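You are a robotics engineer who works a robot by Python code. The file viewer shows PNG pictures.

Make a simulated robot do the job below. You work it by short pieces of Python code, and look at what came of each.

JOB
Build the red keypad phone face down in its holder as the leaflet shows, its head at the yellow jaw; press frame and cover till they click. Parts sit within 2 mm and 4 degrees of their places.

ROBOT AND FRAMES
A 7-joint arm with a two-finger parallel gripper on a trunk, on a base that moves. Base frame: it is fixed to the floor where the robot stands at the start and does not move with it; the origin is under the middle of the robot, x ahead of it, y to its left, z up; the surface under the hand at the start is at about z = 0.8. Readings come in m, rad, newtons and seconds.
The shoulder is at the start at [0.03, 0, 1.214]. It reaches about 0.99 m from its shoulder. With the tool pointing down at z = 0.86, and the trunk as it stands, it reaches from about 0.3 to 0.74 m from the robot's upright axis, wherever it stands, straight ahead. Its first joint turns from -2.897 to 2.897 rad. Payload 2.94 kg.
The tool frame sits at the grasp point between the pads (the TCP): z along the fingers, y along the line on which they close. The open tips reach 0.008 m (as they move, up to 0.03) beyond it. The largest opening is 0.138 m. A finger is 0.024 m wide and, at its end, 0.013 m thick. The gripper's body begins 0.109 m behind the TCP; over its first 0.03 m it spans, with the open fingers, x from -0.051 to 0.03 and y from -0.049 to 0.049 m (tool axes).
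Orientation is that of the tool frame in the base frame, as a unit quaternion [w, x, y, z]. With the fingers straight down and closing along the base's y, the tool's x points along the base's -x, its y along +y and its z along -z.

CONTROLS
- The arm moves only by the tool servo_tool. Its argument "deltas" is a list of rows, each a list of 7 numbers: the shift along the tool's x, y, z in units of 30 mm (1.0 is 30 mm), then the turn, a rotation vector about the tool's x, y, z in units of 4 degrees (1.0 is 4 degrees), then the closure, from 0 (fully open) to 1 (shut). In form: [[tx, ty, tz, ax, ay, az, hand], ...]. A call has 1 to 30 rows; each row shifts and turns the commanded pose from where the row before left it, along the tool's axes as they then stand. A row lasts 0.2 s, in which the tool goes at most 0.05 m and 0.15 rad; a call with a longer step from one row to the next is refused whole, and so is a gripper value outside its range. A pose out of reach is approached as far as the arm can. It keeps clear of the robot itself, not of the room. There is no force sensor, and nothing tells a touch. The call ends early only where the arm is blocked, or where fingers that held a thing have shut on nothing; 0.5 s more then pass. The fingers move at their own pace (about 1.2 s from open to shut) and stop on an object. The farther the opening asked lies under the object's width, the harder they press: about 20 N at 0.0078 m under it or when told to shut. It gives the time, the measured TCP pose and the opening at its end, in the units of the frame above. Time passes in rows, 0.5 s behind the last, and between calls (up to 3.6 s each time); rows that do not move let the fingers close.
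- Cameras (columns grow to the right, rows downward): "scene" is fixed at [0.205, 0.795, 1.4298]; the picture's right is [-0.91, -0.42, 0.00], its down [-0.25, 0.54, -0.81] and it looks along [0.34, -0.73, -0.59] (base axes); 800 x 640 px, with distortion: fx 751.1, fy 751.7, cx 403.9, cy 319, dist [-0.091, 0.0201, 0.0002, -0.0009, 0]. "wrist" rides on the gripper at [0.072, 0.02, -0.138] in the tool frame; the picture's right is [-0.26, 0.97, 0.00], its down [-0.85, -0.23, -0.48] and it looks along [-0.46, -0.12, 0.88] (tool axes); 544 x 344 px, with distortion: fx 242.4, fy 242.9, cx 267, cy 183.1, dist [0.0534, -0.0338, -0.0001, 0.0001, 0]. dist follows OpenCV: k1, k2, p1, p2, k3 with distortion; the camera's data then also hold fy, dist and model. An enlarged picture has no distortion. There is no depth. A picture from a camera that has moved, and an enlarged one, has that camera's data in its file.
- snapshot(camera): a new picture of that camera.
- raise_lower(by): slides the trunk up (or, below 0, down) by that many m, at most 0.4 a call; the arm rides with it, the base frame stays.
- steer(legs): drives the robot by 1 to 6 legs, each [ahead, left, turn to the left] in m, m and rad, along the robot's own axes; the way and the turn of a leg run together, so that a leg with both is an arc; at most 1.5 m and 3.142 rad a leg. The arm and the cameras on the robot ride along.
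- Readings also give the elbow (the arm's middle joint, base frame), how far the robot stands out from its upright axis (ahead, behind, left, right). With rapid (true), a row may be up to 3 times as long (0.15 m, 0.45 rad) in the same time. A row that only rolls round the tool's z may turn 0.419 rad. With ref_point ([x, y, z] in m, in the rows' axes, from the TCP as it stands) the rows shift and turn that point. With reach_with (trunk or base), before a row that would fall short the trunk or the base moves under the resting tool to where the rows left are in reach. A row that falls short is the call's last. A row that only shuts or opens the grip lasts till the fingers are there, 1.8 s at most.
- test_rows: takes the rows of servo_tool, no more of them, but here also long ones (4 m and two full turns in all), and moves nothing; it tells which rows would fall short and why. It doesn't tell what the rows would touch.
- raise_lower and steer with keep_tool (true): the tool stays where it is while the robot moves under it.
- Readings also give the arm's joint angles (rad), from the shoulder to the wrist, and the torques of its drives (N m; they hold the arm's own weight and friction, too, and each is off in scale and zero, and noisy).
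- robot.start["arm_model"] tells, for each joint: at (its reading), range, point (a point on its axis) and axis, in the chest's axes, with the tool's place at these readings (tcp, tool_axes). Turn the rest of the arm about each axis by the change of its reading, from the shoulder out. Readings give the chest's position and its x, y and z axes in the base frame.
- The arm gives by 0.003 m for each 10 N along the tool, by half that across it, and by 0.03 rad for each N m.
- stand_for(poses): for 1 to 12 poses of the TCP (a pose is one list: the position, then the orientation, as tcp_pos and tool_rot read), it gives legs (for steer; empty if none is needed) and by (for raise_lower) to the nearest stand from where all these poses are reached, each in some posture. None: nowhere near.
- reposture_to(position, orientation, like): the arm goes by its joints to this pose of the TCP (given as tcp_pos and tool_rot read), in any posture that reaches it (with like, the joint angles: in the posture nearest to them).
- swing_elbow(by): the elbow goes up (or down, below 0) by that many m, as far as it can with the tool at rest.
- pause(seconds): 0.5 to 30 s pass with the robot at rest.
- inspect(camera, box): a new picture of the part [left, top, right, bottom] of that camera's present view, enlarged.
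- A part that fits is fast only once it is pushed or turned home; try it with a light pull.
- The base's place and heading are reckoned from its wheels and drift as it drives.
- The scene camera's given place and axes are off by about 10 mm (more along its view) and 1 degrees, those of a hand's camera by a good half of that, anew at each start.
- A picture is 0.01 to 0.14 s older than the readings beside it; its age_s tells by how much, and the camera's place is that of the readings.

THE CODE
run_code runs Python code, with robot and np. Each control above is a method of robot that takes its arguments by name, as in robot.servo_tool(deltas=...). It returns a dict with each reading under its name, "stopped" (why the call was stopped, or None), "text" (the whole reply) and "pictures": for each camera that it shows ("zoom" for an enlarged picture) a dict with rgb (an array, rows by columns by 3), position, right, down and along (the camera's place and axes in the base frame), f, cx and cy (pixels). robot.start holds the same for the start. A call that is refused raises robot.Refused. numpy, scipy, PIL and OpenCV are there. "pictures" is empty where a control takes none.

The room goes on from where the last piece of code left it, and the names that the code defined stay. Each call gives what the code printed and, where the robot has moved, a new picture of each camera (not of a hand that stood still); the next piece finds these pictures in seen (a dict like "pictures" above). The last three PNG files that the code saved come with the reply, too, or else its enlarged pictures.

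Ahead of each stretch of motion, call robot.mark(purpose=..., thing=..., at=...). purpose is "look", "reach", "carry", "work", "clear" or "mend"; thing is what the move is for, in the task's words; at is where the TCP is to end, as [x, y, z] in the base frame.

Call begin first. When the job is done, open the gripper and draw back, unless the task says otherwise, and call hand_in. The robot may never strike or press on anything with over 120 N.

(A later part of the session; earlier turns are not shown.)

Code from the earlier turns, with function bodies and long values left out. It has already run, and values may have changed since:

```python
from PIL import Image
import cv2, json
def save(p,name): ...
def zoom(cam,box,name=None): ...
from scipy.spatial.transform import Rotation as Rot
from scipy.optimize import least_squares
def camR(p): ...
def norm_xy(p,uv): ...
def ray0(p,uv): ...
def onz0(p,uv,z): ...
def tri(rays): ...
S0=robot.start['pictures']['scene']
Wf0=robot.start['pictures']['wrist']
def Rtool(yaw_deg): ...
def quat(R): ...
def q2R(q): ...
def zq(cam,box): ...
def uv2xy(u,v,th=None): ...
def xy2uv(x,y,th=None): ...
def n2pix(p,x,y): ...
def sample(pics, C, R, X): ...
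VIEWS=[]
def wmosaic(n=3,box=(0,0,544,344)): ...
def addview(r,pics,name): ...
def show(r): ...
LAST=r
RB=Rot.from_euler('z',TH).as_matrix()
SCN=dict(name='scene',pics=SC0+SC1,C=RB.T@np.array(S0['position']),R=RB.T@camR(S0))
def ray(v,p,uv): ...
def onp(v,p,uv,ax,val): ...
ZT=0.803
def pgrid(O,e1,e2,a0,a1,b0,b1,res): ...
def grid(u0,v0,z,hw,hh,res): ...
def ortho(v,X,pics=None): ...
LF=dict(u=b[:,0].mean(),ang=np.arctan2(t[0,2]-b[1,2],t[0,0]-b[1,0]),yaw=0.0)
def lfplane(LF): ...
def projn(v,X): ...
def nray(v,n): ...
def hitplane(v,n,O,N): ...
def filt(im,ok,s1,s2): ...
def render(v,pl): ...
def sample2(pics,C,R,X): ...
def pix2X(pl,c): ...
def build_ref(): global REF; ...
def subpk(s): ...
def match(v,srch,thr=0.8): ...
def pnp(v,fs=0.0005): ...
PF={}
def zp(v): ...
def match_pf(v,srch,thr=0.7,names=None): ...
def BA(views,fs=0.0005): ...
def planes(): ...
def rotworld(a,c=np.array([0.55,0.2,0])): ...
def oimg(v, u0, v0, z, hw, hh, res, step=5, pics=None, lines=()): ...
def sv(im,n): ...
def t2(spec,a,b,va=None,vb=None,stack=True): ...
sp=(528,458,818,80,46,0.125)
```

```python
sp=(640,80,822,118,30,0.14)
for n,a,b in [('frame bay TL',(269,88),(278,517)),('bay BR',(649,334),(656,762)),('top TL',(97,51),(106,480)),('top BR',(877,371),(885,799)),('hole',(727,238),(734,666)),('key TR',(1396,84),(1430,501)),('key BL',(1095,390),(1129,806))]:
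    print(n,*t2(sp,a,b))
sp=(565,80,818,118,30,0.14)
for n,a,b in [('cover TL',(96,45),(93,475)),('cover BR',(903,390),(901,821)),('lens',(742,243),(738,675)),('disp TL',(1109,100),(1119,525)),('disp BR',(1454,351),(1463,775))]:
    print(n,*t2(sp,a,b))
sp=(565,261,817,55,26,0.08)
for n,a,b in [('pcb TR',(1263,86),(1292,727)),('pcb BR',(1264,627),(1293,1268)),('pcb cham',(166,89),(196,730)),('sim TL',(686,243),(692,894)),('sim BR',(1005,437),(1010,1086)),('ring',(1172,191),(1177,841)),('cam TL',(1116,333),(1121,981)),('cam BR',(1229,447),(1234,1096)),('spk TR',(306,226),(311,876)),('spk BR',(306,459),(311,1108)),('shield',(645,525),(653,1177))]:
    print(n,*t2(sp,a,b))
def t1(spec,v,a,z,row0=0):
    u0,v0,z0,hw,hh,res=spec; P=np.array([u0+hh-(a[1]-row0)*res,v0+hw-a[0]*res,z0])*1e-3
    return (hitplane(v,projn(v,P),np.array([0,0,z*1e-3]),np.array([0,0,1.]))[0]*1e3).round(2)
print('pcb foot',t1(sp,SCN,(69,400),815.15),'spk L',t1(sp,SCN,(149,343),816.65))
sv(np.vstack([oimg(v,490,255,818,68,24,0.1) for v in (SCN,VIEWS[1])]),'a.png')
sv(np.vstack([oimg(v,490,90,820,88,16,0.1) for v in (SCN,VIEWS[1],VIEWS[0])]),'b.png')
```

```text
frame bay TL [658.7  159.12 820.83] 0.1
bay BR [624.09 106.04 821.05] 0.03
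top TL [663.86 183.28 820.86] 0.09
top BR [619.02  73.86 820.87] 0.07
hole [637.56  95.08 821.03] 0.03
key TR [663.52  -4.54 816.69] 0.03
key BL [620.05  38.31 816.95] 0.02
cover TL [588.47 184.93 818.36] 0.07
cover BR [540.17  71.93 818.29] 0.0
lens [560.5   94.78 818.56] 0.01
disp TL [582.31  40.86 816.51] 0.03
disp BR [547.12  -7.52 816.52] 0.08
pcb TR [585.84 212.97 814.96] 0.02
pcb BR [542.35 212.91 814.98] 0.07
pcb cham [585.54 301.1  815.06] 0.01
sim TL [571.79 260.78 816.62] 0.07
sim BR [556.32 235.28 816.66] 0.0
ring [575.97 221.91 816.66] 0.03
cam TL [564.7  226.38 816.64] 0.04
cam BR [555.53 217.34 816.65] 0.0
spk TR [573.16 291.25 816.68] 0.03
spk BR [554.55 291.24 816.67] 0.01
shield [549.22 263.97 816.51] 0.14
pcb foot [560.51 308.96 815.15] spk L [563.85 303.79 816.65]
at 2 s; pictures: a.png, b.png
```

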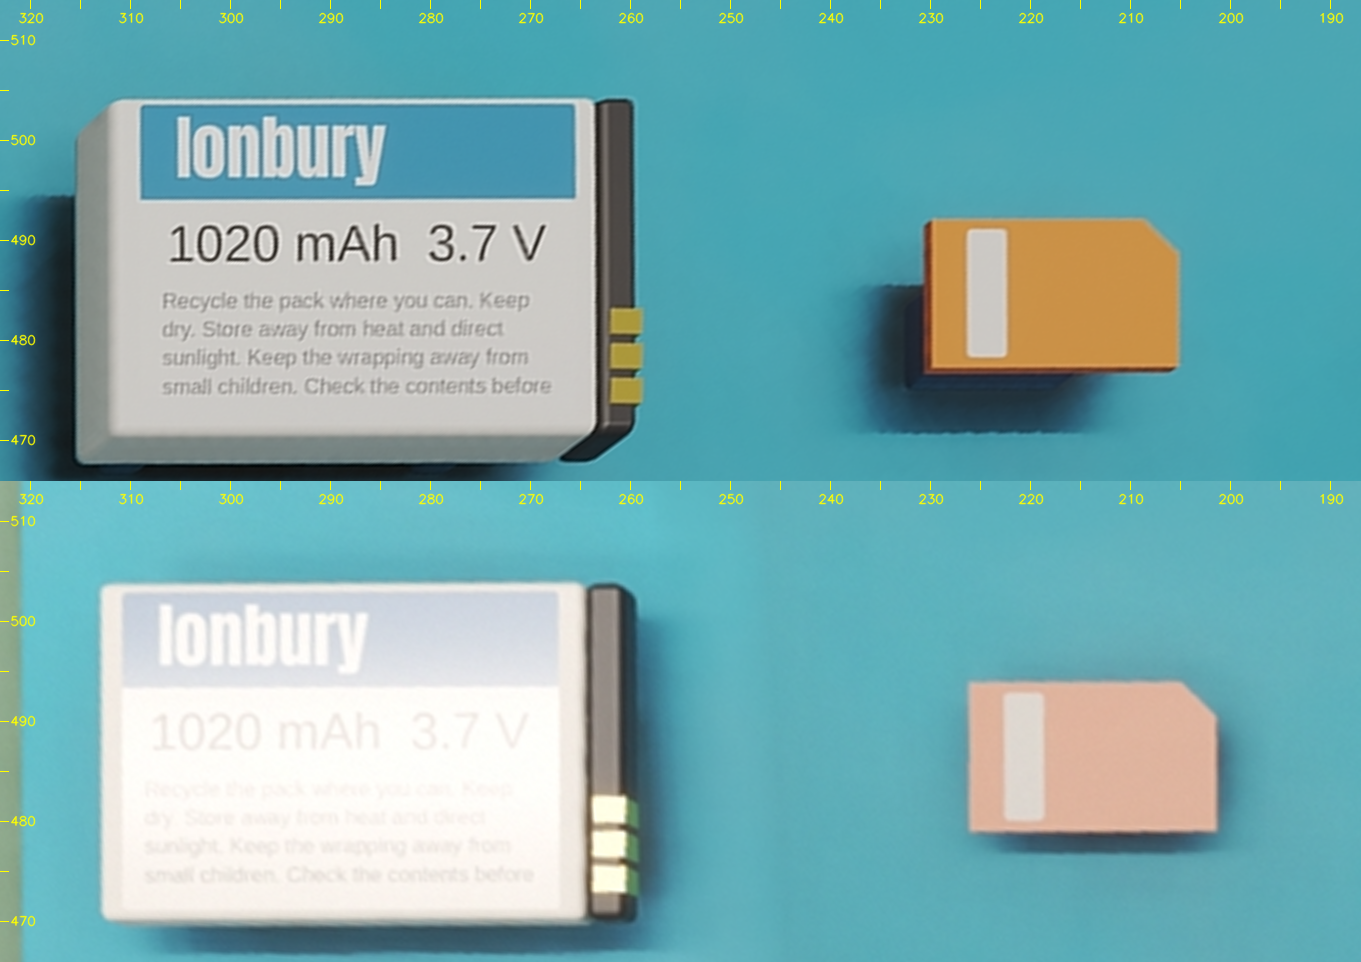

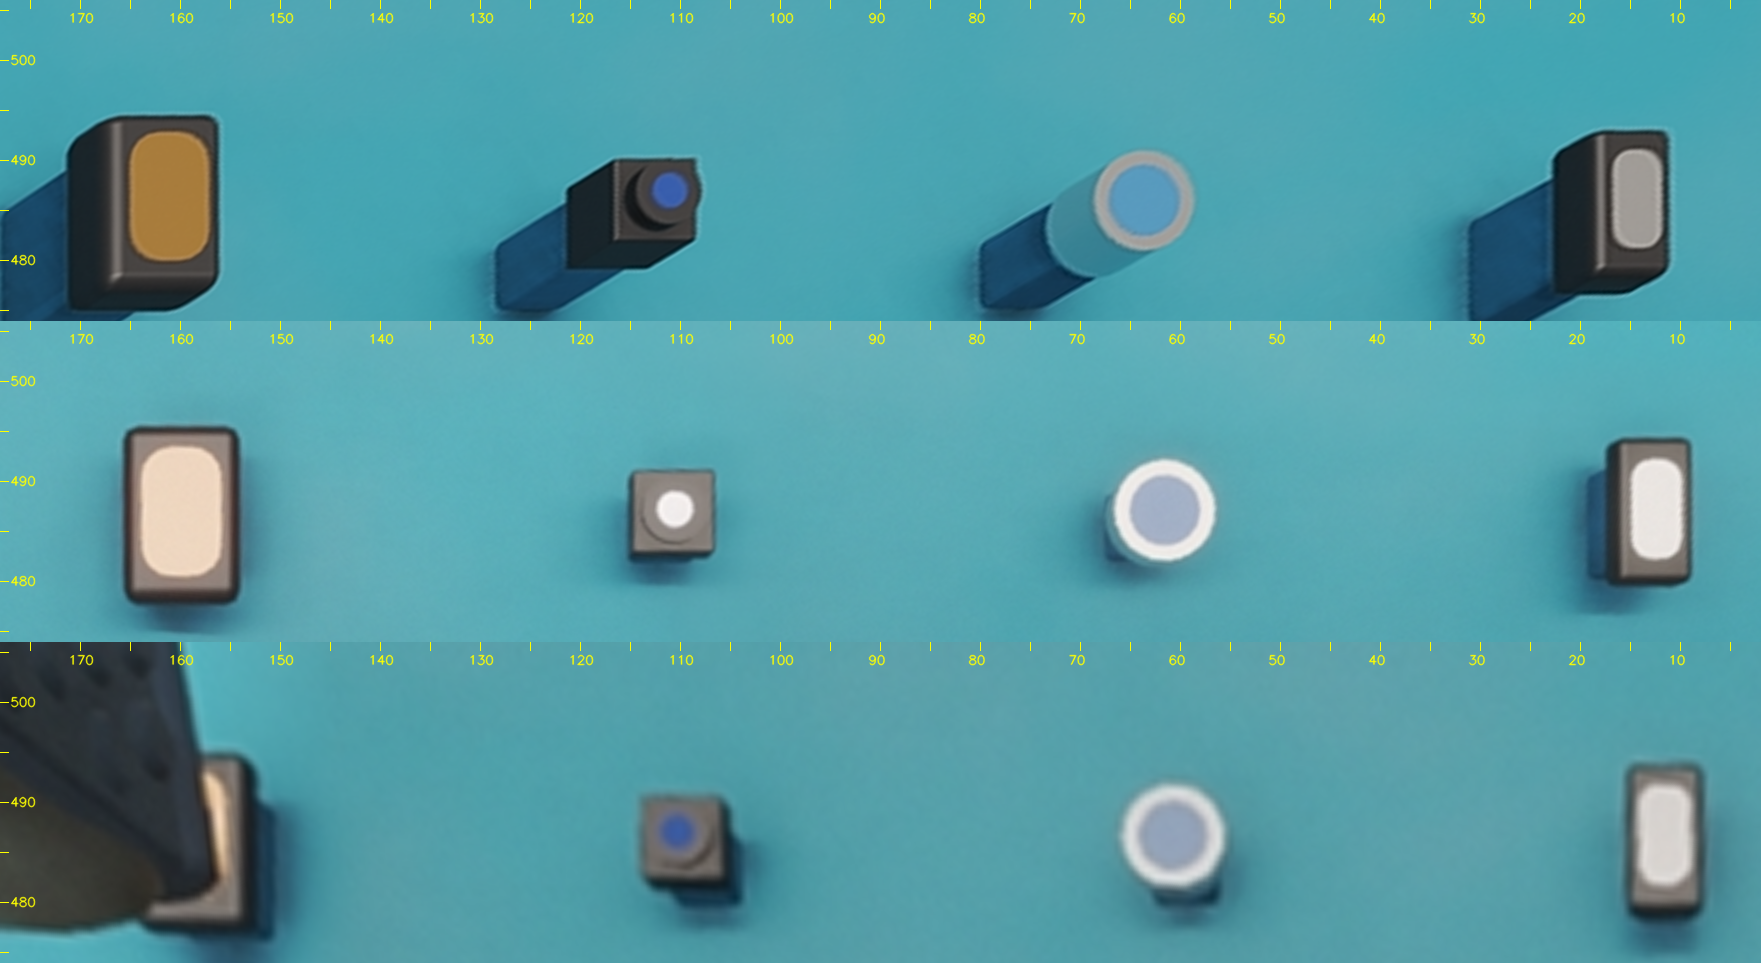

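```python
sp=(490,255,818,68,24,0.1)
for n,a,b in [('batt label TL',(140,105),(123,591)),('label BR',(575,199),(558,687)),('sim TL',(932,220),(969,683)),('sim BR',(1179,367),(1217,831))]:
    print(n,*t2(sp,a,b))
print('batt',t1(sp,VIEWS[1],(101,583),818.6,481),t1(sp,VIEWS[1],(636,924),814.6,481),t1(sp,SCN,(634,99),818.7),t1(sp,SCN,(76,462),814.6))
sp=(490,90,820,88,16,0.1)
for n,a,b in [('spk',(169.5,196),(181,511)),('cam',(669.5,189.5),(674.5,509)),('cam body TL',(614,159),(632,470)),('cam body BR',(696,240),(714,552)),('vib',(1144,200),(1165,510)),('ear',(1637,198.5),(1657,509))]:
    print(n,*t2(sp,a,b))
RTC=Rtool(0).T@VIEWS[0]['Rb']; TTC=np.array([0.0725,0.02,-0.138])
print(RTC)
def toolpose(v):
    R=v['R']@RTC.T; return v['C']-R@TTC,R
def padimg(v,cam,pics,y,z0=-35,z1=35,res=0.08,hx=18):
    p,R=toolpose(v)
    X=pgrid(p+R@np.array([0,y*1e-3,0]),R[:,0],R[:,2],-hx*1e-3,hx*1e-3,z0*1e-3,z1*1e-3,res*1e-3)
    im=sample2(pics,cam['C'],cam['R'],X)[0]; im=np.ascontiguousarray((255*(im/255)**0.6).astype(np.uint8))
    for x in range(-15,16,5): c=int(round((x+hx)/res)); cv2.line(im,(c,0),(c,10 if x else 20),(255,255,0),1)
    for z in range(int(np.ceil(z0/5)*5),int(z1),5): r=int(round((z-z0)/res)); cv2.line(im,(0,r),(10,r),(255,255,0),1); cv2.putText(im,'%d'%z,(12,r+4),0,0.4,(255,255,0),1,cv2.LINE_AA)
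    return im
v=VIEWS[1]; v['tips']=[zq('wrist',[352,122,452,190]),zq('wrist',[105,182,205,250])]
sv(np.hstack([padimg(v,SCN,v['stips'],-69,-30,15),padimg(v,v,v['tips'],-69,-30,15),padimg(v,v,v['tips'],69,-30,15),padimg(VIEWS[0],SCN,VIEWS[0]['stips'],-69,-30,15)]),'a.png')
```

```text
batt label TL [502.64 310.09 819.32] 0.08
label BR [493.12 266.76 819.4 ] 0.02
sim TL [494.36 226.71 814.75] 0.06
sim BR [479.55 201.75 814.65] 0.05
batt [503.67 312.64 818.6 ] [470.12 260.38 814.6 ] [503.59 260.23 818.7 ] [470.08 312.63 814.6 ]
spk [487.17 159.91 818.93] 0.02
cam [487.32 110.52 819.55] 0.05
cam body TL [491.39 114.59 818.23] 0.04
cam body BR [483.2  106.37 818.25] 0.02
vib [487.49  60.95 817.85] 0.02
ear [487.61  11.48 817.87] 0.05
[[-0.2619 -0.8488 -0.4593]
 [ 0.9651 -0.2309 -0.1236]
 [-0.0011 -0.4756  0.8796]]
at 2 s; pictures: a.png
```

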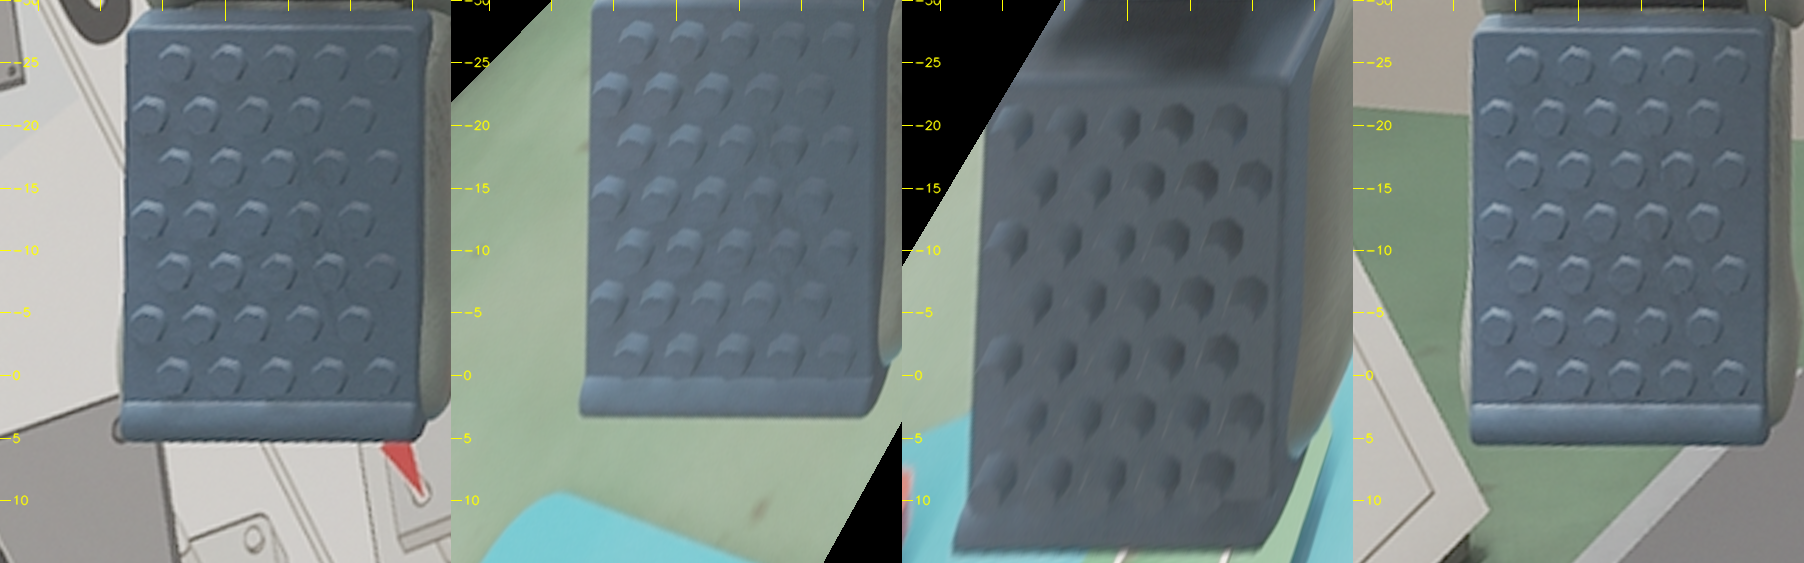

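```python
def padn(v,cam,y,c,r,z0=-30,res=0.08,hx=18):
    p,R=toolpose(v); return projn(cam,p+R@np.array([c*res-hx,y,z0+r*res])*1e-3)[0]
OB=[]
v=VIEWS[1]
for cam,vv,y,off,pts in [(SCN,v,-69,0,dict(sl=(123,401),sr=(416,402),tl=(121,440),tr=(416,441),ul=(128,29),ur=(420,31))),(v,v,-69,451,dict(sl=(586,376),sr=(871,377),tl=(580,415),tr=(866,417))),(v,v,69,902,dict(sl=(966,500),sr=(1268,498),tl=(953,550),tr=(1255,548),ur=(1283,86))),(SCN,VIEWS[0],-69,1353,dict(sl=(1472,404),sr=(1765,404),tl=(1470,444),tr=(1764,444),ul=(1473,33),ur=(1765,34)))]:
    for k,(c,r_) in pts.items(): OB.append((cam,vv,np.sign(y),k,padn(vv,cam,y,c-off,r_)))
RTC0=RTC.copy();TTC0=TTC.copy()
def f(x):
    Rt=Rot.from_rotvec(x[3:6]*1e-3).as_matrix()@RTC0; t=TTC0+x[:3]*1e-3; hx,yf,yl,zs,zu=x[6:]; out=[]
    for cam,vv,sg,k,n in OB:
        R=vv['R']@Rt.T; p=vv['C']-R@t
        P=p+R@np.array([hx*(1 if k[1]=='r' else -1),sg*(yl if k[0]=='t' else yf),dict(t=8.0,s=zs,u=zu)[k[0]]])*1e-3
        out+=list((projn(cam,P)[0]-n)*np.linalg.norm(P-cam['C'])*1e3)
    return np.r_[out,x[3:6]*0.02]
s=least_squares(f,np.r_[np.zeros(6),11.7,69.5,69,5,-25]); print(s.x,np.abs(s.fun).max(),s.fun.std())
RTC=Rot.from_rotvec(s.x[3:6]*1e-3).as_matrix()@RTC0; TTC=TTC0+s.x[:3]*1e-3
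for v in VIEWS:
    p,R=toolpose(v); print(p,np.degrees(Rot.from_matrix(R@Rtool(0).T).as_rotvec()),RB.T@v['r']['tcp_pos'])
X=pgrid(*lfplane(LF),-0.23,0.23,-0.02,0.005,0.00025)
sv(sample2(zp(SCN),SCN['C'],SCN['R'],X)[0].astype(np.uint8),'a.png')
```

```text
[ -2.8752  -0.1481   0.6657 -10.184    6.0857  -7.9252  11.7092  69.3069  68.7391   5.2888 -24.6933] 0.4803584082875906 0.16544986927906782
[0.4329 0.0051 1.0432] [-0.278  -0.3743 10.1675] [0.4321 0.006  1.0414]
[0.4978 0.1475 1.0431] [-0.3064 -0.3557 10.3568] [0.4993 0.1495 1.0432]
at 2 s; pictures: a.png
```

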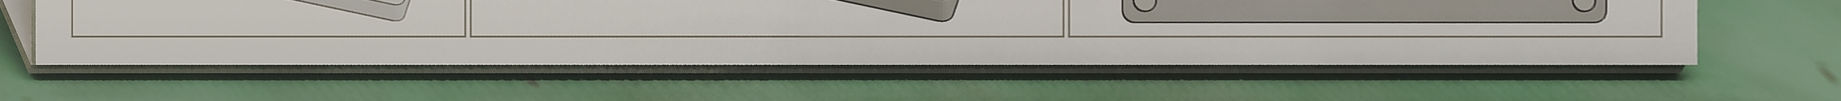

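```python
SCL=1.0116; CS=np.array([0.5,0.15,1.043])
rs=lambda X:(np.array(X,float)-CS)*SCL+CS
rsm=lambda X: rs(np.array(X,float)*1e-3)*1e3
O=rs(lfplane(LF)[0]); ZT=float(rs([0,0,ZT])[2]); LF['u']=O[0]+(ZT+0.002-O[2])/np.tan(LF['ang'])
for v in VIEWS+[SCN]: v['C']=rs(v['C'])
for F in PF.values(): F['X']=rs(F['X'])
PF.pop('fgrille');PF.pop('b1')
TTC=(TTC-[0,0,0.008])*SCL+[0,0,0.008]
build_ref()
PT={k:rsm(x) for k,x in dict(shell=(641.16,261.08,820.7),holder=(530.82,465.66,814.7),frame=(641.44,128.57,820.9),key=(641.78,16.89,816.8),cover=(564.32,128.43,818.35),disp=(564.71,16.67,816.5),board=(564.0,260.95,815.1),batt=(486.87,286.47,819.35),sim=(486.96,214.23,814.7),spk=(487.17,159.91,818.85),cam=(487.3,110.5,818.25),vib=(487.49,60.95,817.85),ear=(487.61,11.48,817.85)).items()}
for k in PT: print(k,PT[k].round(2))
def locate(r,name,guess=None,n=3,srch=(0.012,0.002,0.001),quiet=False):
    v=addview(r,wmosaic(n),name); v['Cb']=v['C'].copy();v['Rb']=v['R'].copy()
    pv=[w for w in VIEWS[:-1] if 'obs' in w][-1]
    v['R']=RBW@v['Rb']@DRC; v['C']=pv['C']+RBW@(v['Cb']-pv['Cb'])+(v['R']-pv['R'])@(RTC.T@(TTC-TTC0))
    for s in srch: match(v,s,0.72); info=pnp(v,0.0003)
    p,R=toolpose(v); v['p']=p*1e3; v['cmd']=dict(p=CMD['p'].copy(),R=CMD['R'].copy(),h=CMD['h'])
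    v['rot']=np.degrees(Rot.from_matrix(R@CMD['R'].T).as_rotvec())
    print(name,info['n'],info['inl'],info['med_mrad'],'| tcp',v['p'].round(2),'-cmd',(v['p']-CMD['p']).round(2),'rot-cmd',v['rot'].round(2),'yaw',round(yawof(R),2),'w',r['gripper_width'])
    return v
def yawof(R): return float(np.degrees(np.arctan2(-R[0,1],R[1,1])))
RBW=Rot.from_euler('z',10.5,degrees=True).as_matrix(); DRC=(RBW@VIEWS[1]['Rb']).T@VIEWS[1]['R']
CMD=dict(p=toolpose(VIEWS[1])[0]*1e3,R=Rtool(10.36),h=0.0)
def rows_for(poses):
    p,R=CMD['p'].copy(),CMD['R'].copy(); rows=[]
    for (p2,R2,h) in poses:
        rows.append([float(x) for x in np.r_[R.T@(np.array(p2)-p)/30,np.degrees(Rot.from_matrix(R.T@R2).as_rotvec())/4,h]]); p,R=np.array(p2,float),R2
    return rows
LOG=[]
def run(poses):
    global LAST
    assert len(poses)<=30,len(poses)
    r=robot.servo_tool(deltas=rows_for(poses))
    CMD.update(p=np.array(poses[-1][0],float),R=poses[-1][1],h=poses[-1][2]); LAST=r
    LOG.append((dict(CMD),{k:x for k,x in r.items() if k!='pictures'})); show(r); return r
def steps(L,vmax,v0,v1,acc):
    for n in range(1,200):
        i=np.arange(n); s=np.minimum(vmax,np.minimum(v0+acc*i,v1+acc*(n-1-i)))
        if s.sum()>=L: return np.cumsum(s)/s.sum()
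def path(ctrl,R1=None,h=None,start=None,vmax=42,v0=6,v1=4,acc=10,rot=(0,1),hand=(0,0.6)):
    # Bezier from the commanded pose through control points (mm)
    p0,R0,h0=start or (CMD['p'],CMD['R'],CMD['h']); R1=R0 if R1 is None else R1; h=h0 if h is None else h
    P=np.array([p0]+list(ctrl),float); t=np.linspace(0,1,400)[:,None]; n=len(P)-1
    from math import comb
    B=sum(comb(n,i)*t**i*(1-t)**(n-i)*P[i] for i in range(n+1)); S=np.r_[0,np.cumsum(np.linalg.norm(np.diff(B,axis=0),axis=1))]
    w=Rot.from_matrix(R0.T@R1).as_rotvec(); k=1.0
    while True:
        fr=steps(max(S[-1],1e-6),vmax*k,v0*k,v1*k,acc*k); g=np.clip((fr-rot[0])/(rot[1]-rot[0]),0,1)
        if np.max(np.diff(np.r_[0,g]))*np.linalg.norm(w)<0.145: break
        k*=0.95
    return [(np.array([np.interp(f*S[-1],S,B[:,j]) for j in range(3)]),R0@Rot.from_rotvec(w*gg).as_matrix(),float(h0+(h-h0)*np.clip((f-hand[0])/(hand[1]-hand[0]),0,1))) for f,gg in zip(fr,g)]
def hof(w): return float(np.clip(1-w/138.,0,1))
RB2=RBW.T; 
def tobase(p):
    v=VIEWS[1]; return [round(float(x),4) for x in np.array(v['r']['tcp_pos'])+RB2@(np.array(p)*1e-3-toolpose(v)[0])]
def mark(purpose,thing,p): robot.mark(purpose=purpose,thing=thing,at=tobase(p))
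EZ=np.array([0,0,1.])
g=np.r_[PT['shell'][:2],862]
ps=path([g+[-15,-10,70],g],Rtool(90.1),hof(64)); print(len(ps))
print(robot.test_rows(deltas=rows_for(ps))['text'])
mark('reach','red front shell',np.r_[g[:2],840])
r=run(ps)
v=locate(r,'over_shell')
```

```text
shell [642.8  262.37 818.12]
holder [531.18 469.32 812.05]
frame [643.08 128.32 818.32]
key [643.42  15.35 814.18]
cover [565.07 128.18 815.74]
disp [565.46  15.12 813.87]
board [564.74 262.24 812.46]
batt [486.72 288.05 816.76]
sim [486.81 214.98 812.05]
spk [487.02 160.02 816.25]
cam [487.15 110.04 815.64]
vib [487.34  59.92 815.24]
ear [487.47   9.87 815.24]
14
every row is in reach
{'stopped': None, 'time': 5.0, 'tcp_pos': [0.6807, 0.148, 0.8611], 'tool_rot': [-0.001, -0.642, 0.766, 0.0], 'gripper_width': 0.0644}
q [0.147, 0.998, 0.265, 1.496, -0.353, 0.698, -1.117] tau [-0.25, -25.32, 4.36, -4.87, -0.09, -0.05, -0.15] base [0.0918, 0.1283, 0.006] chest [0.0896, 0.1294, 1.2131]
over_shell {'tab': 13, 'leaf': 28} 41 0.372 | tcp [642.3  263.01 862.23] -cmd [-0.5   0.64  0.23] rot-cmd [ 0.21 -0.17 -0.07] yaw 90.03 w 0.0644
at 5 s; pictures: scene, wrist, 105_zoom.png, 106_zoom.png, 107_zoom.png
```

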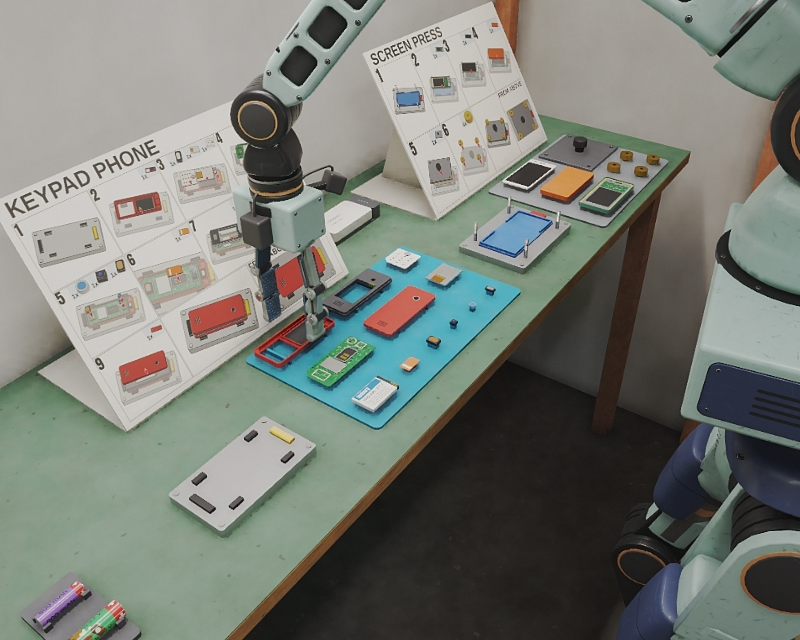

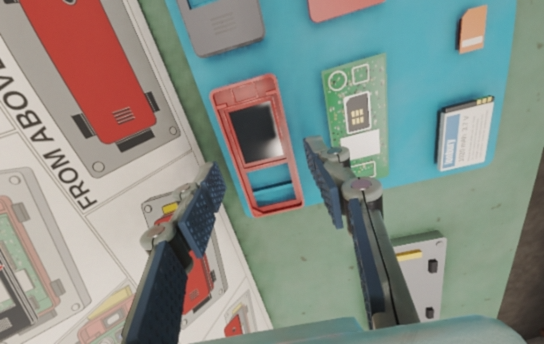

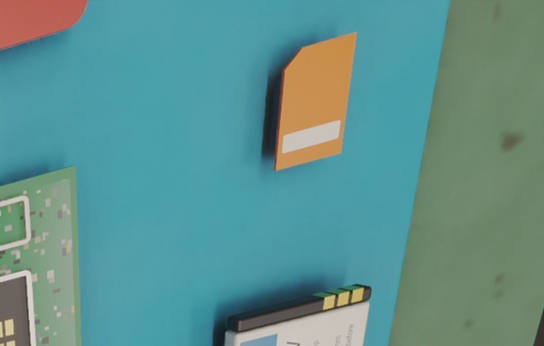

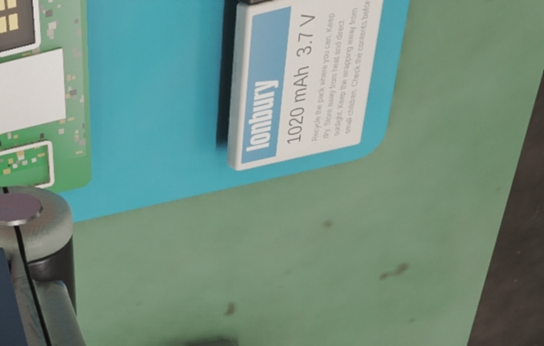

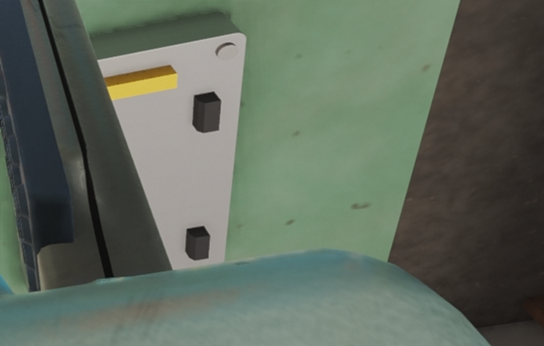

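```python
def pixof(v,full,X):
    n=projn(v,np.array(X,float)*1e-3); a,b=n2pix(full,n[:,0],n[:,1]); return np.c_[a,b]
def szoom(X,w=125):
    c=pixof(SCN,S0,X)[0]; return zq('scene',[c[0]-w/2,c[1]-w*0.4,c[0]+w/2,c[1]+w*0.4])
def wzoom(v,X,w=90):
    c=pixof(v,Wf0,X)[0]; h=w*344/544; c=np.clip(c,[w/2,h/2],[544-w/2,344-h/2]); return zq('wrist',[c[0]-w/2,c[1]-h/2,c[0]+w/2,c[1]+h/2])
def tpt(v,q):
    p,R=toolpose(v); return p*1e3+R@np.array(q,float)
v=VIEWS[-1]
match_pf(v,0.0015); print({k:((projn(v,PF[k]['X'])[0]-n)*1e3).round(2) for k,n in v['pf'].items()})
v['tips']=[wzoom(v,tpt(v,[0,s*32,15]),100) for s in(-1,1)]; v['stips']=[szoom(tpt(v,[0,0,15]))]
sv(np.hstack([padimg(v,SCN,v['stips'],-32.5,-10,35),padimg(v,v,v['tips'],-32.5,-10,35),padimg(v,v,v['tips'],32.5,-10,35)]),'a.png')
save(v['stips'][0],'b.png')
def rect(c,hl,hw,z,yaw=0.0):
    a=np.radians(yaw); eu=np.array([np.cos(a),np.sin(a)]); ev=np.array([-np.sin(a),np.cos(a)])
    return [np.r_[np.array(c[:2])+su*hw*eu+s_*hl*ev,z] for su,s_ in((1,1),(1,-1),(-1,-1),(-1,1),(1,1))]
sv(oimg(v,642,262,818.1,66,32,0.1,lines=[rect(PT['shell'],57,24.35,818.1,0.12)]),'c.png')
```

```text
{'b2': array([0.11, 0.48]), 'b3': array([0.07, 0.5 ]), 'pads': array([-0.05,  0.21]), 'pcb1': array([-2.92,  0.55]), 'pcb2': array([0.01, 0.26]), 'pcb3': array([0.01, 0.05])}
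at 5 s; pictures: a.png, b.png, c.png
```

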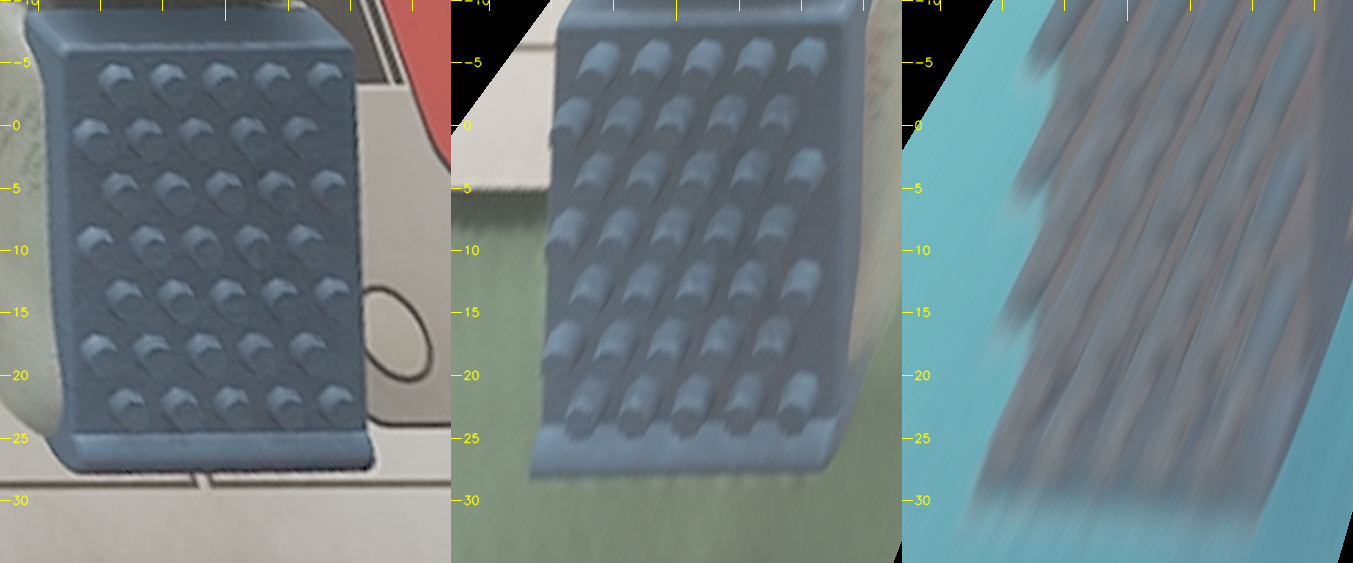

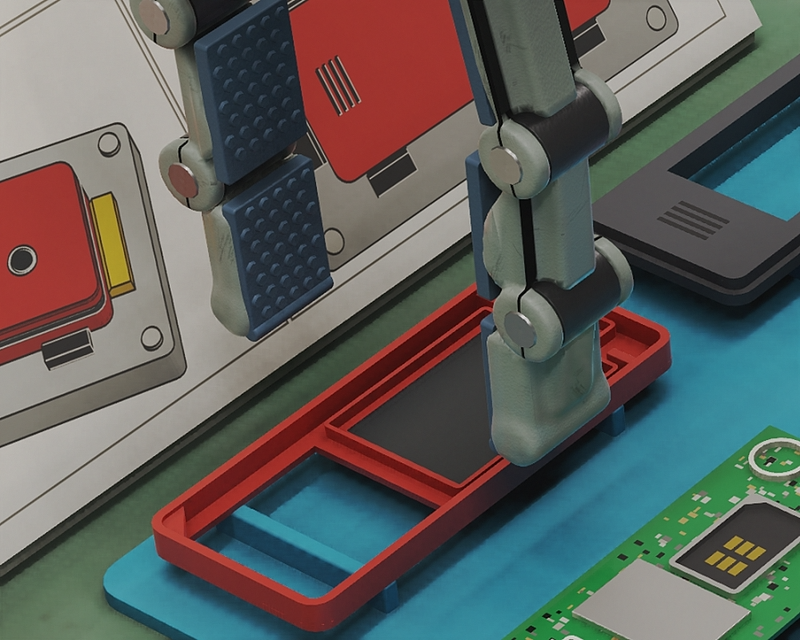

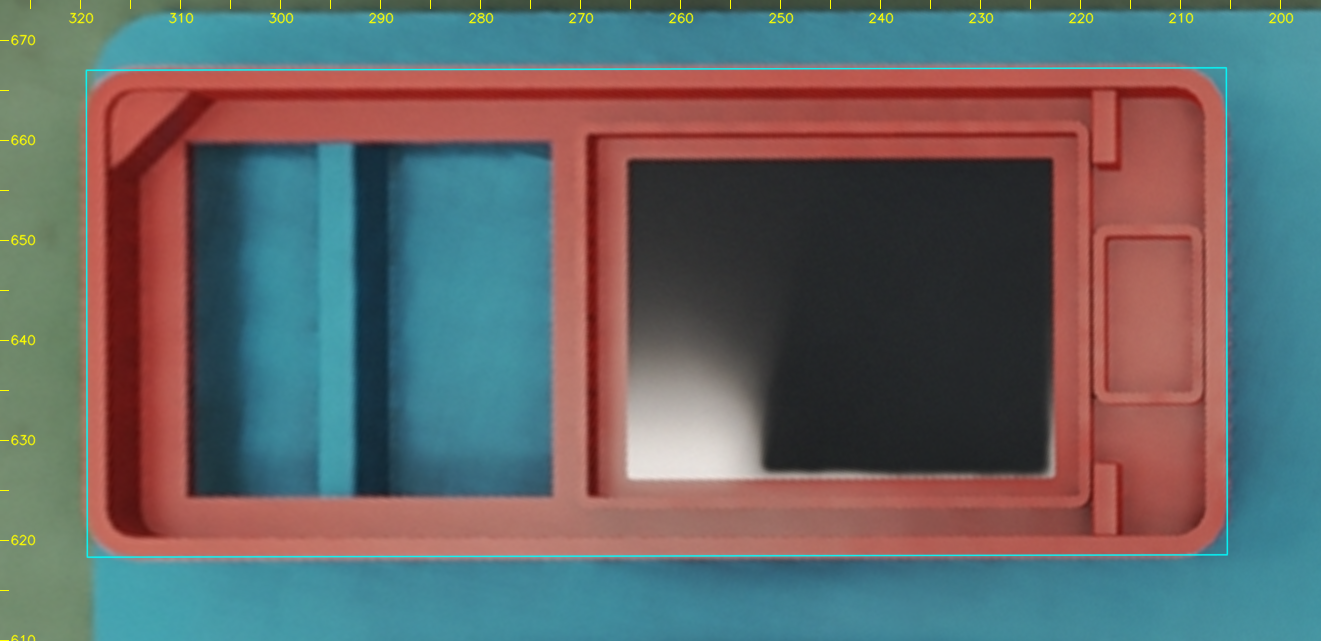

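```python
def ext(w): return 30-83+np.sqrt(83**2-(w/2-12.8)**2)
def off(): v=VIEWS[-1]; return v['p']-v['cmd']['p']
g=np.r_[PT['shell'][:2],812.8+ext(48.7)]-off()
ps=path([g],h=hof(58),v0=6,v1=2.5,acc=4,hand=(0,1))
ps+=[(g,CMD['R'],hof(42))]
print(len(ps))
r=run(ps)
v=locate(r,'grip_shell',srch=(0.006,0.001))
def tipcheck(v,w,z0=15,z1=35):
    v['tips']=[wzoom(v,tpt(v,[0,s*w/2,25]),90) for s in(-1,1)]; v['stips']=[szoom(tpt(v,[0,0,25]))]
    sv(np.hstack([padimg(v,SCN,v['stips'],-w/2,z0,z1),padimg(v,v,v['tips'],-w/2,z0,z1)]),'a.png'); save(v['stips'][0],'b.png')
tipcheck(v,48.7)
sv(oimg(v,642,262,818.1,66,40,0.1,lines=[rect(PT['shell'],57,24.35,818.1,0.12)]),'c.png')
```

```text
5
{'stopped': None, 'time': 6.7, 'tcp_pos': [0.6802, 0.1496, 0.8413], 'tool_rot': [-0.001, -0.642, 0.766, 0.0], 'gripper_width': 0.049}
q [0.14, 1.037, 0.255, 1.485, -0.36, 0.67, -1.11] tau [-0.95, -25.31, 4.28, -4.55, -0.05, -0.03, -0.17] base [0.0918, 0.1283, 0.006] chest [0.0896, 0.1293, 1.2131]
grip_shell {'tab': 8, 'leaf': 21} 29 0.416 | tcp [641.25 263.09 842.36] -cmd [-2.05  1.36  0.6 ] rot-cmd [ 0.24 -0.17 -0.13] yaw 89.97 w 0.049
at 7 s; pictures: scene, wrist, a.png, b.png, c.png
```

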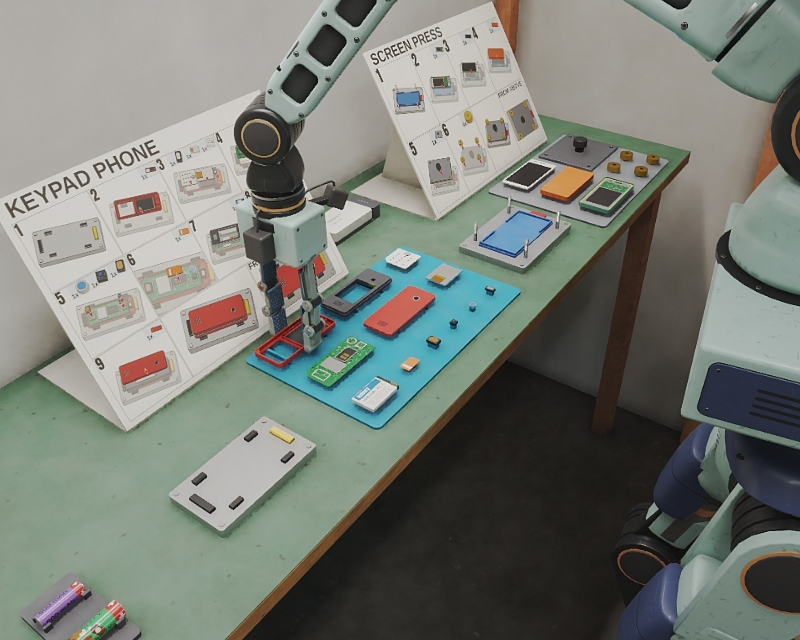

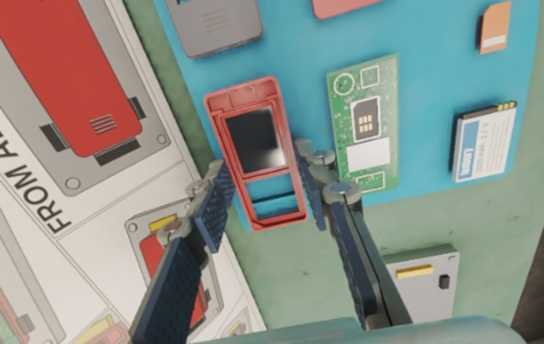

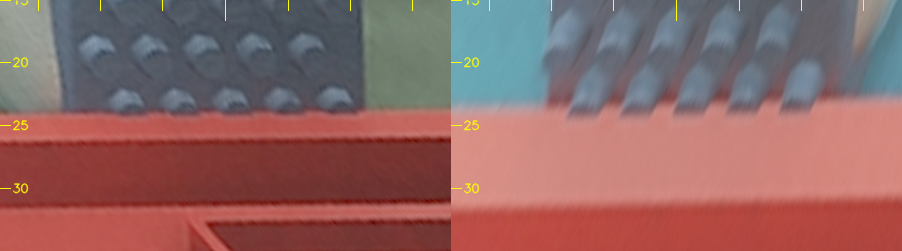

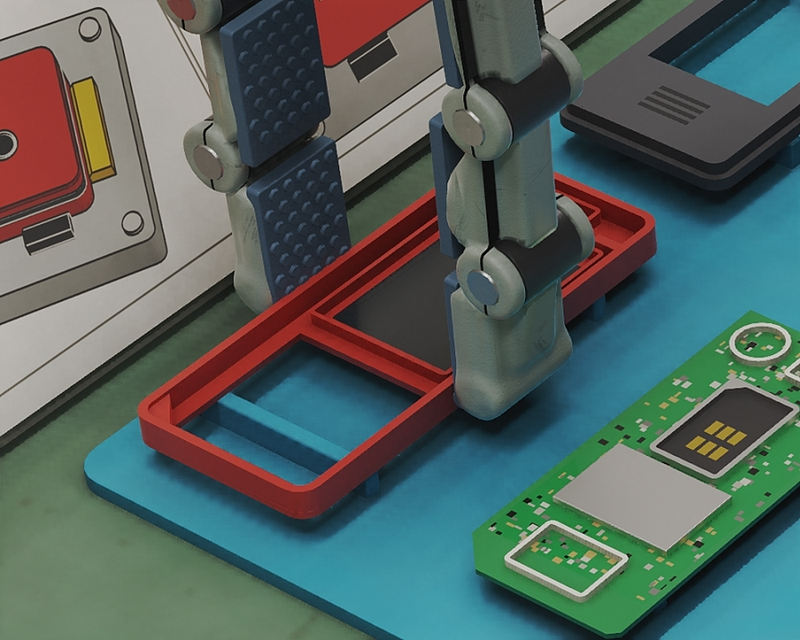

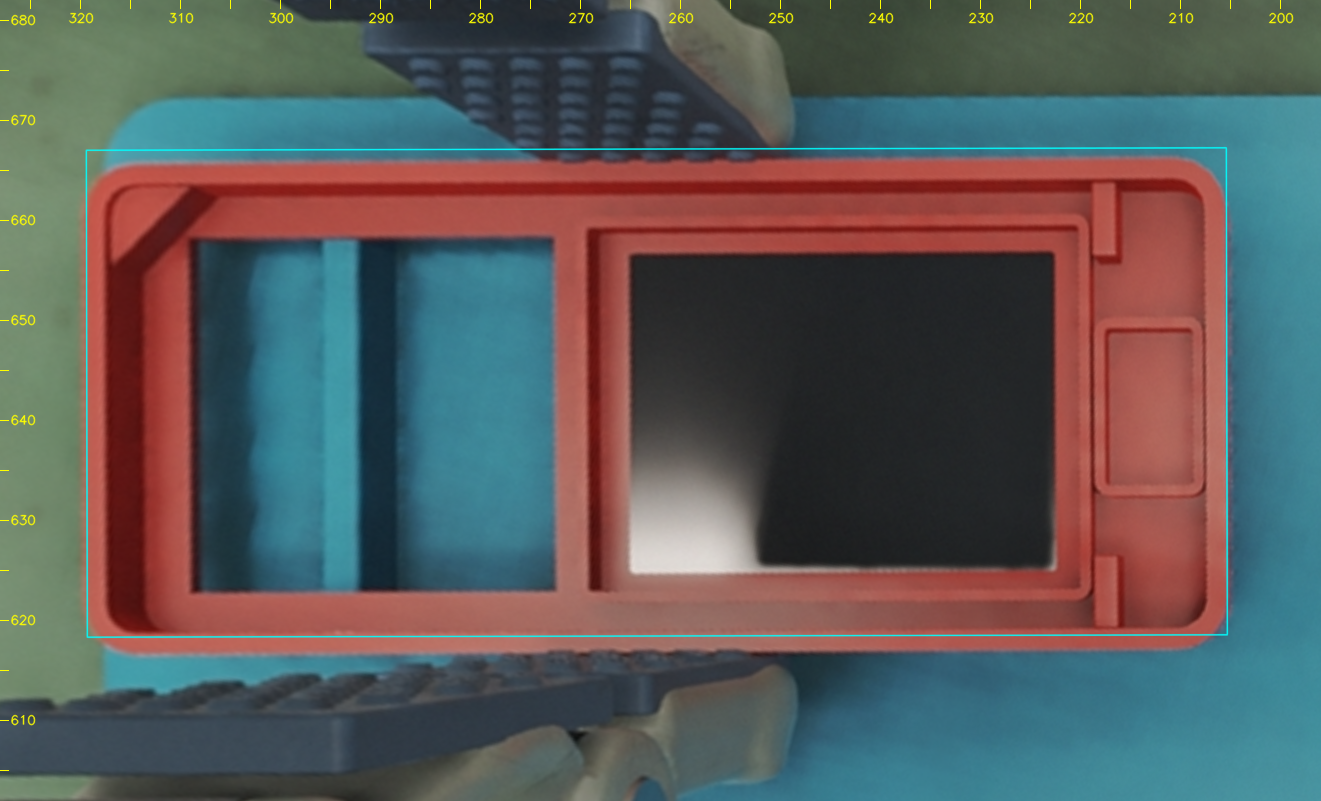

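```python
Q=Rot.from_euler('z',0.42,degrees=True).as_matrix()
RTC=Q@RTC; TTC=Q@(TTC-np.array([0,-0.00015,0]))
CMD['R']=Rtool(90.4)
v=VIEWS[-1]; p,R=toolpose(v); v['p']=p*1e3; print(v['p'],yawof(R))
def rebase(): CMD['p']=VIEWS[-1]['p'].copy()
rebase()
g=np.r_[PT['holder'][0],PT['holder'][1]+0.75,851.0]
p0=CMD['p']
ps=path([p0+[0,0,45],p0+[0,0,50],g+[0,0,40],g+[0,0,35],g],Rtool(90.28),v0=4,v1=3); print(len(ps))
mark('carry','red front shell',np.r_[g[:2],843])
r=run(ps)
v=locate(r,'shell_over',srch=(0.008,0.001))
v['s']=[szoom(PT['holder'],140)]
L=[rect(PT['holder'],57,24.35,v['p'][2]-24.25,0.27)]
sv(np.vstack([oimg(v,531,469,v['p'][2]-24.25,78,42,0.125,lines=L),oimg(SCN,531,469,v['p'][2]-24.25,78,42,0.125,lines=L,pics=v['s'])]),'c.png')
```

```text
[641.4005 263.0912 842.3626] 90.38881816931777
12
{'stopped': None, 'time': 9.5, 'tcp_pos': [0.6106, 0.3727, 0.849], 'tool_rot': [-0.001, -0.642, 0.766, 0.0], 'gripper_width': 0.049}
q [-0.291, 0.993, 0.237, 1.55, -0.335, 0.642, -0.693] tau [-0.65, -25.06, 4.12, -4.79, -0.08, -0.08, -0.14] base [0.0918, 0.1283, 0.006] chest [0.0896, 0.1293, 1.2131]
shell_over {'tab': 16, 'leaf': 1} 17 0.285 | tcp [532.1  470.16 849.71] -cmd [ 0.92  0.09 -1.29] rot-cmd [ 0.28 -0.1   0.14] yaw 90.42 w 0.049
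at 9 s; pictures: scene, wrist, c.png
```

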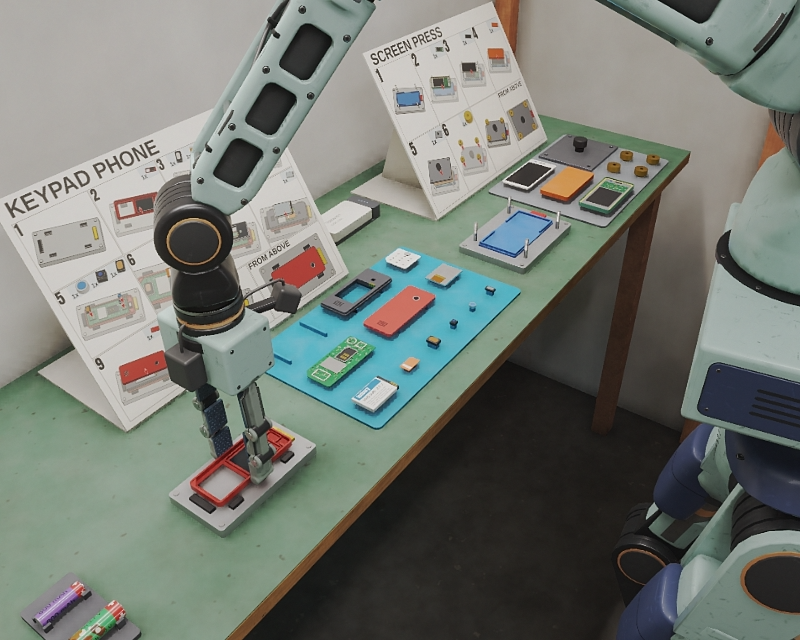

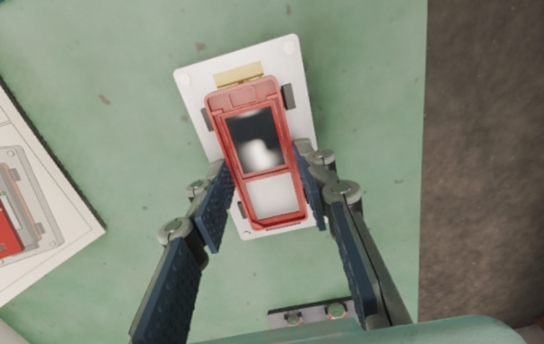

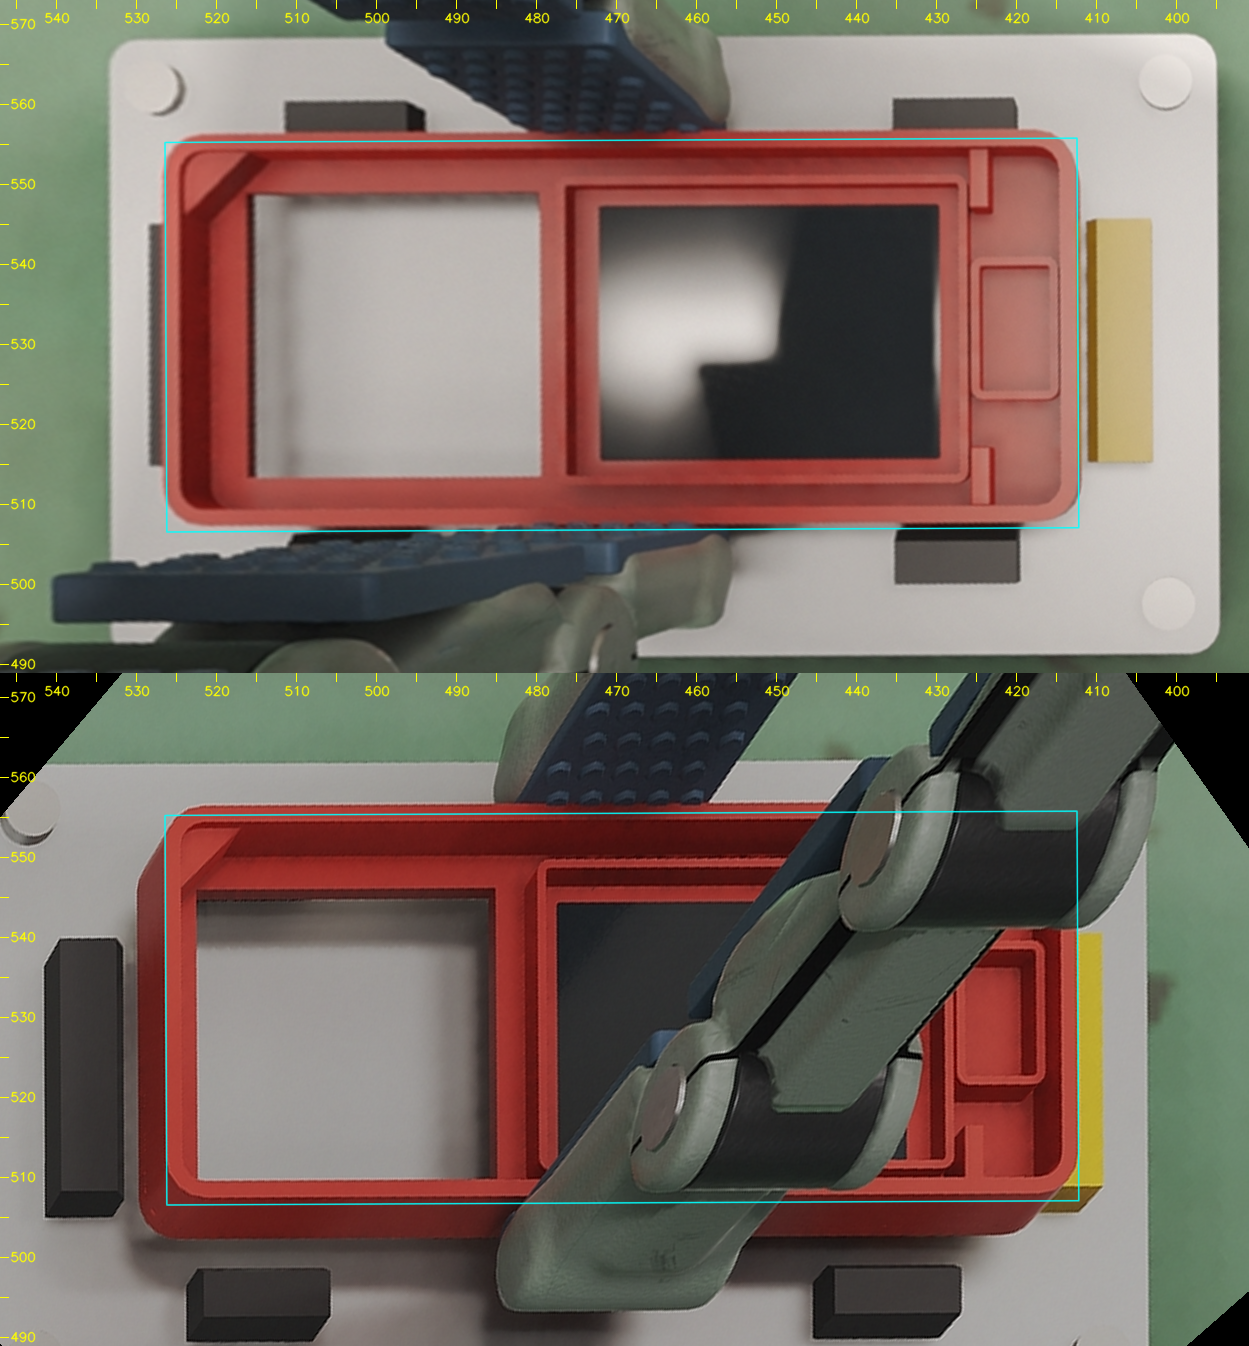

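```python
rebase()
g=np.r_[PT['holder'][0],PT['holder'][1]+0.8,843.3]
ps=path([g+[0,0,4],g],v0=2.5,v1=1.2,acc=1); print(len(ps))
r=run(ps)
v=locate(r,'shell_down',srch=(0.006,0.001))
v['s']=[szoom(PT['holder'],140)]
L=[rect(PT['holder'],57,24.35,v['p'][2]-24.25,0.27)]
sv(np.vstack([oimg(v,531,469,v['p'][2]-24.25,78,42,0.125,lines=L),oimg(SCN,531,469,v['p'][2]-24.25,78,42,0.125,lines=L,pics=v['s'])]),'c.png')
```

```text
4
{'stopped': None, 'time': 10.5, 'tcp_pos': [0.6089, 0.3715, 0.8434], 'tool_rot': [-0.001, -0.642, 0.766, 0.0], 'gripper_width': 0.049}
q [-0.293, 1.004, 0.234, 1.548, -0.339, 0.634, -0.691] tau [-0.8, -23.7, 3.8, -4.87, -0.09, -0.15, -0.15] base [0.0918, 0.1283, 0.006] chest [0.0895, 0.1292, 1.2131]
shell_down {'tab': 15, 'leaf': 1} 16 0.162 | tcp [531.57 469.57 844.05] -cmd [ 0.4  -0.55  0.75] rot-cmd [ 0.29 -0.08  0.14] yaw 90.42 w 0.049
at 11 s; pictures: scene, wrist, c.png
```

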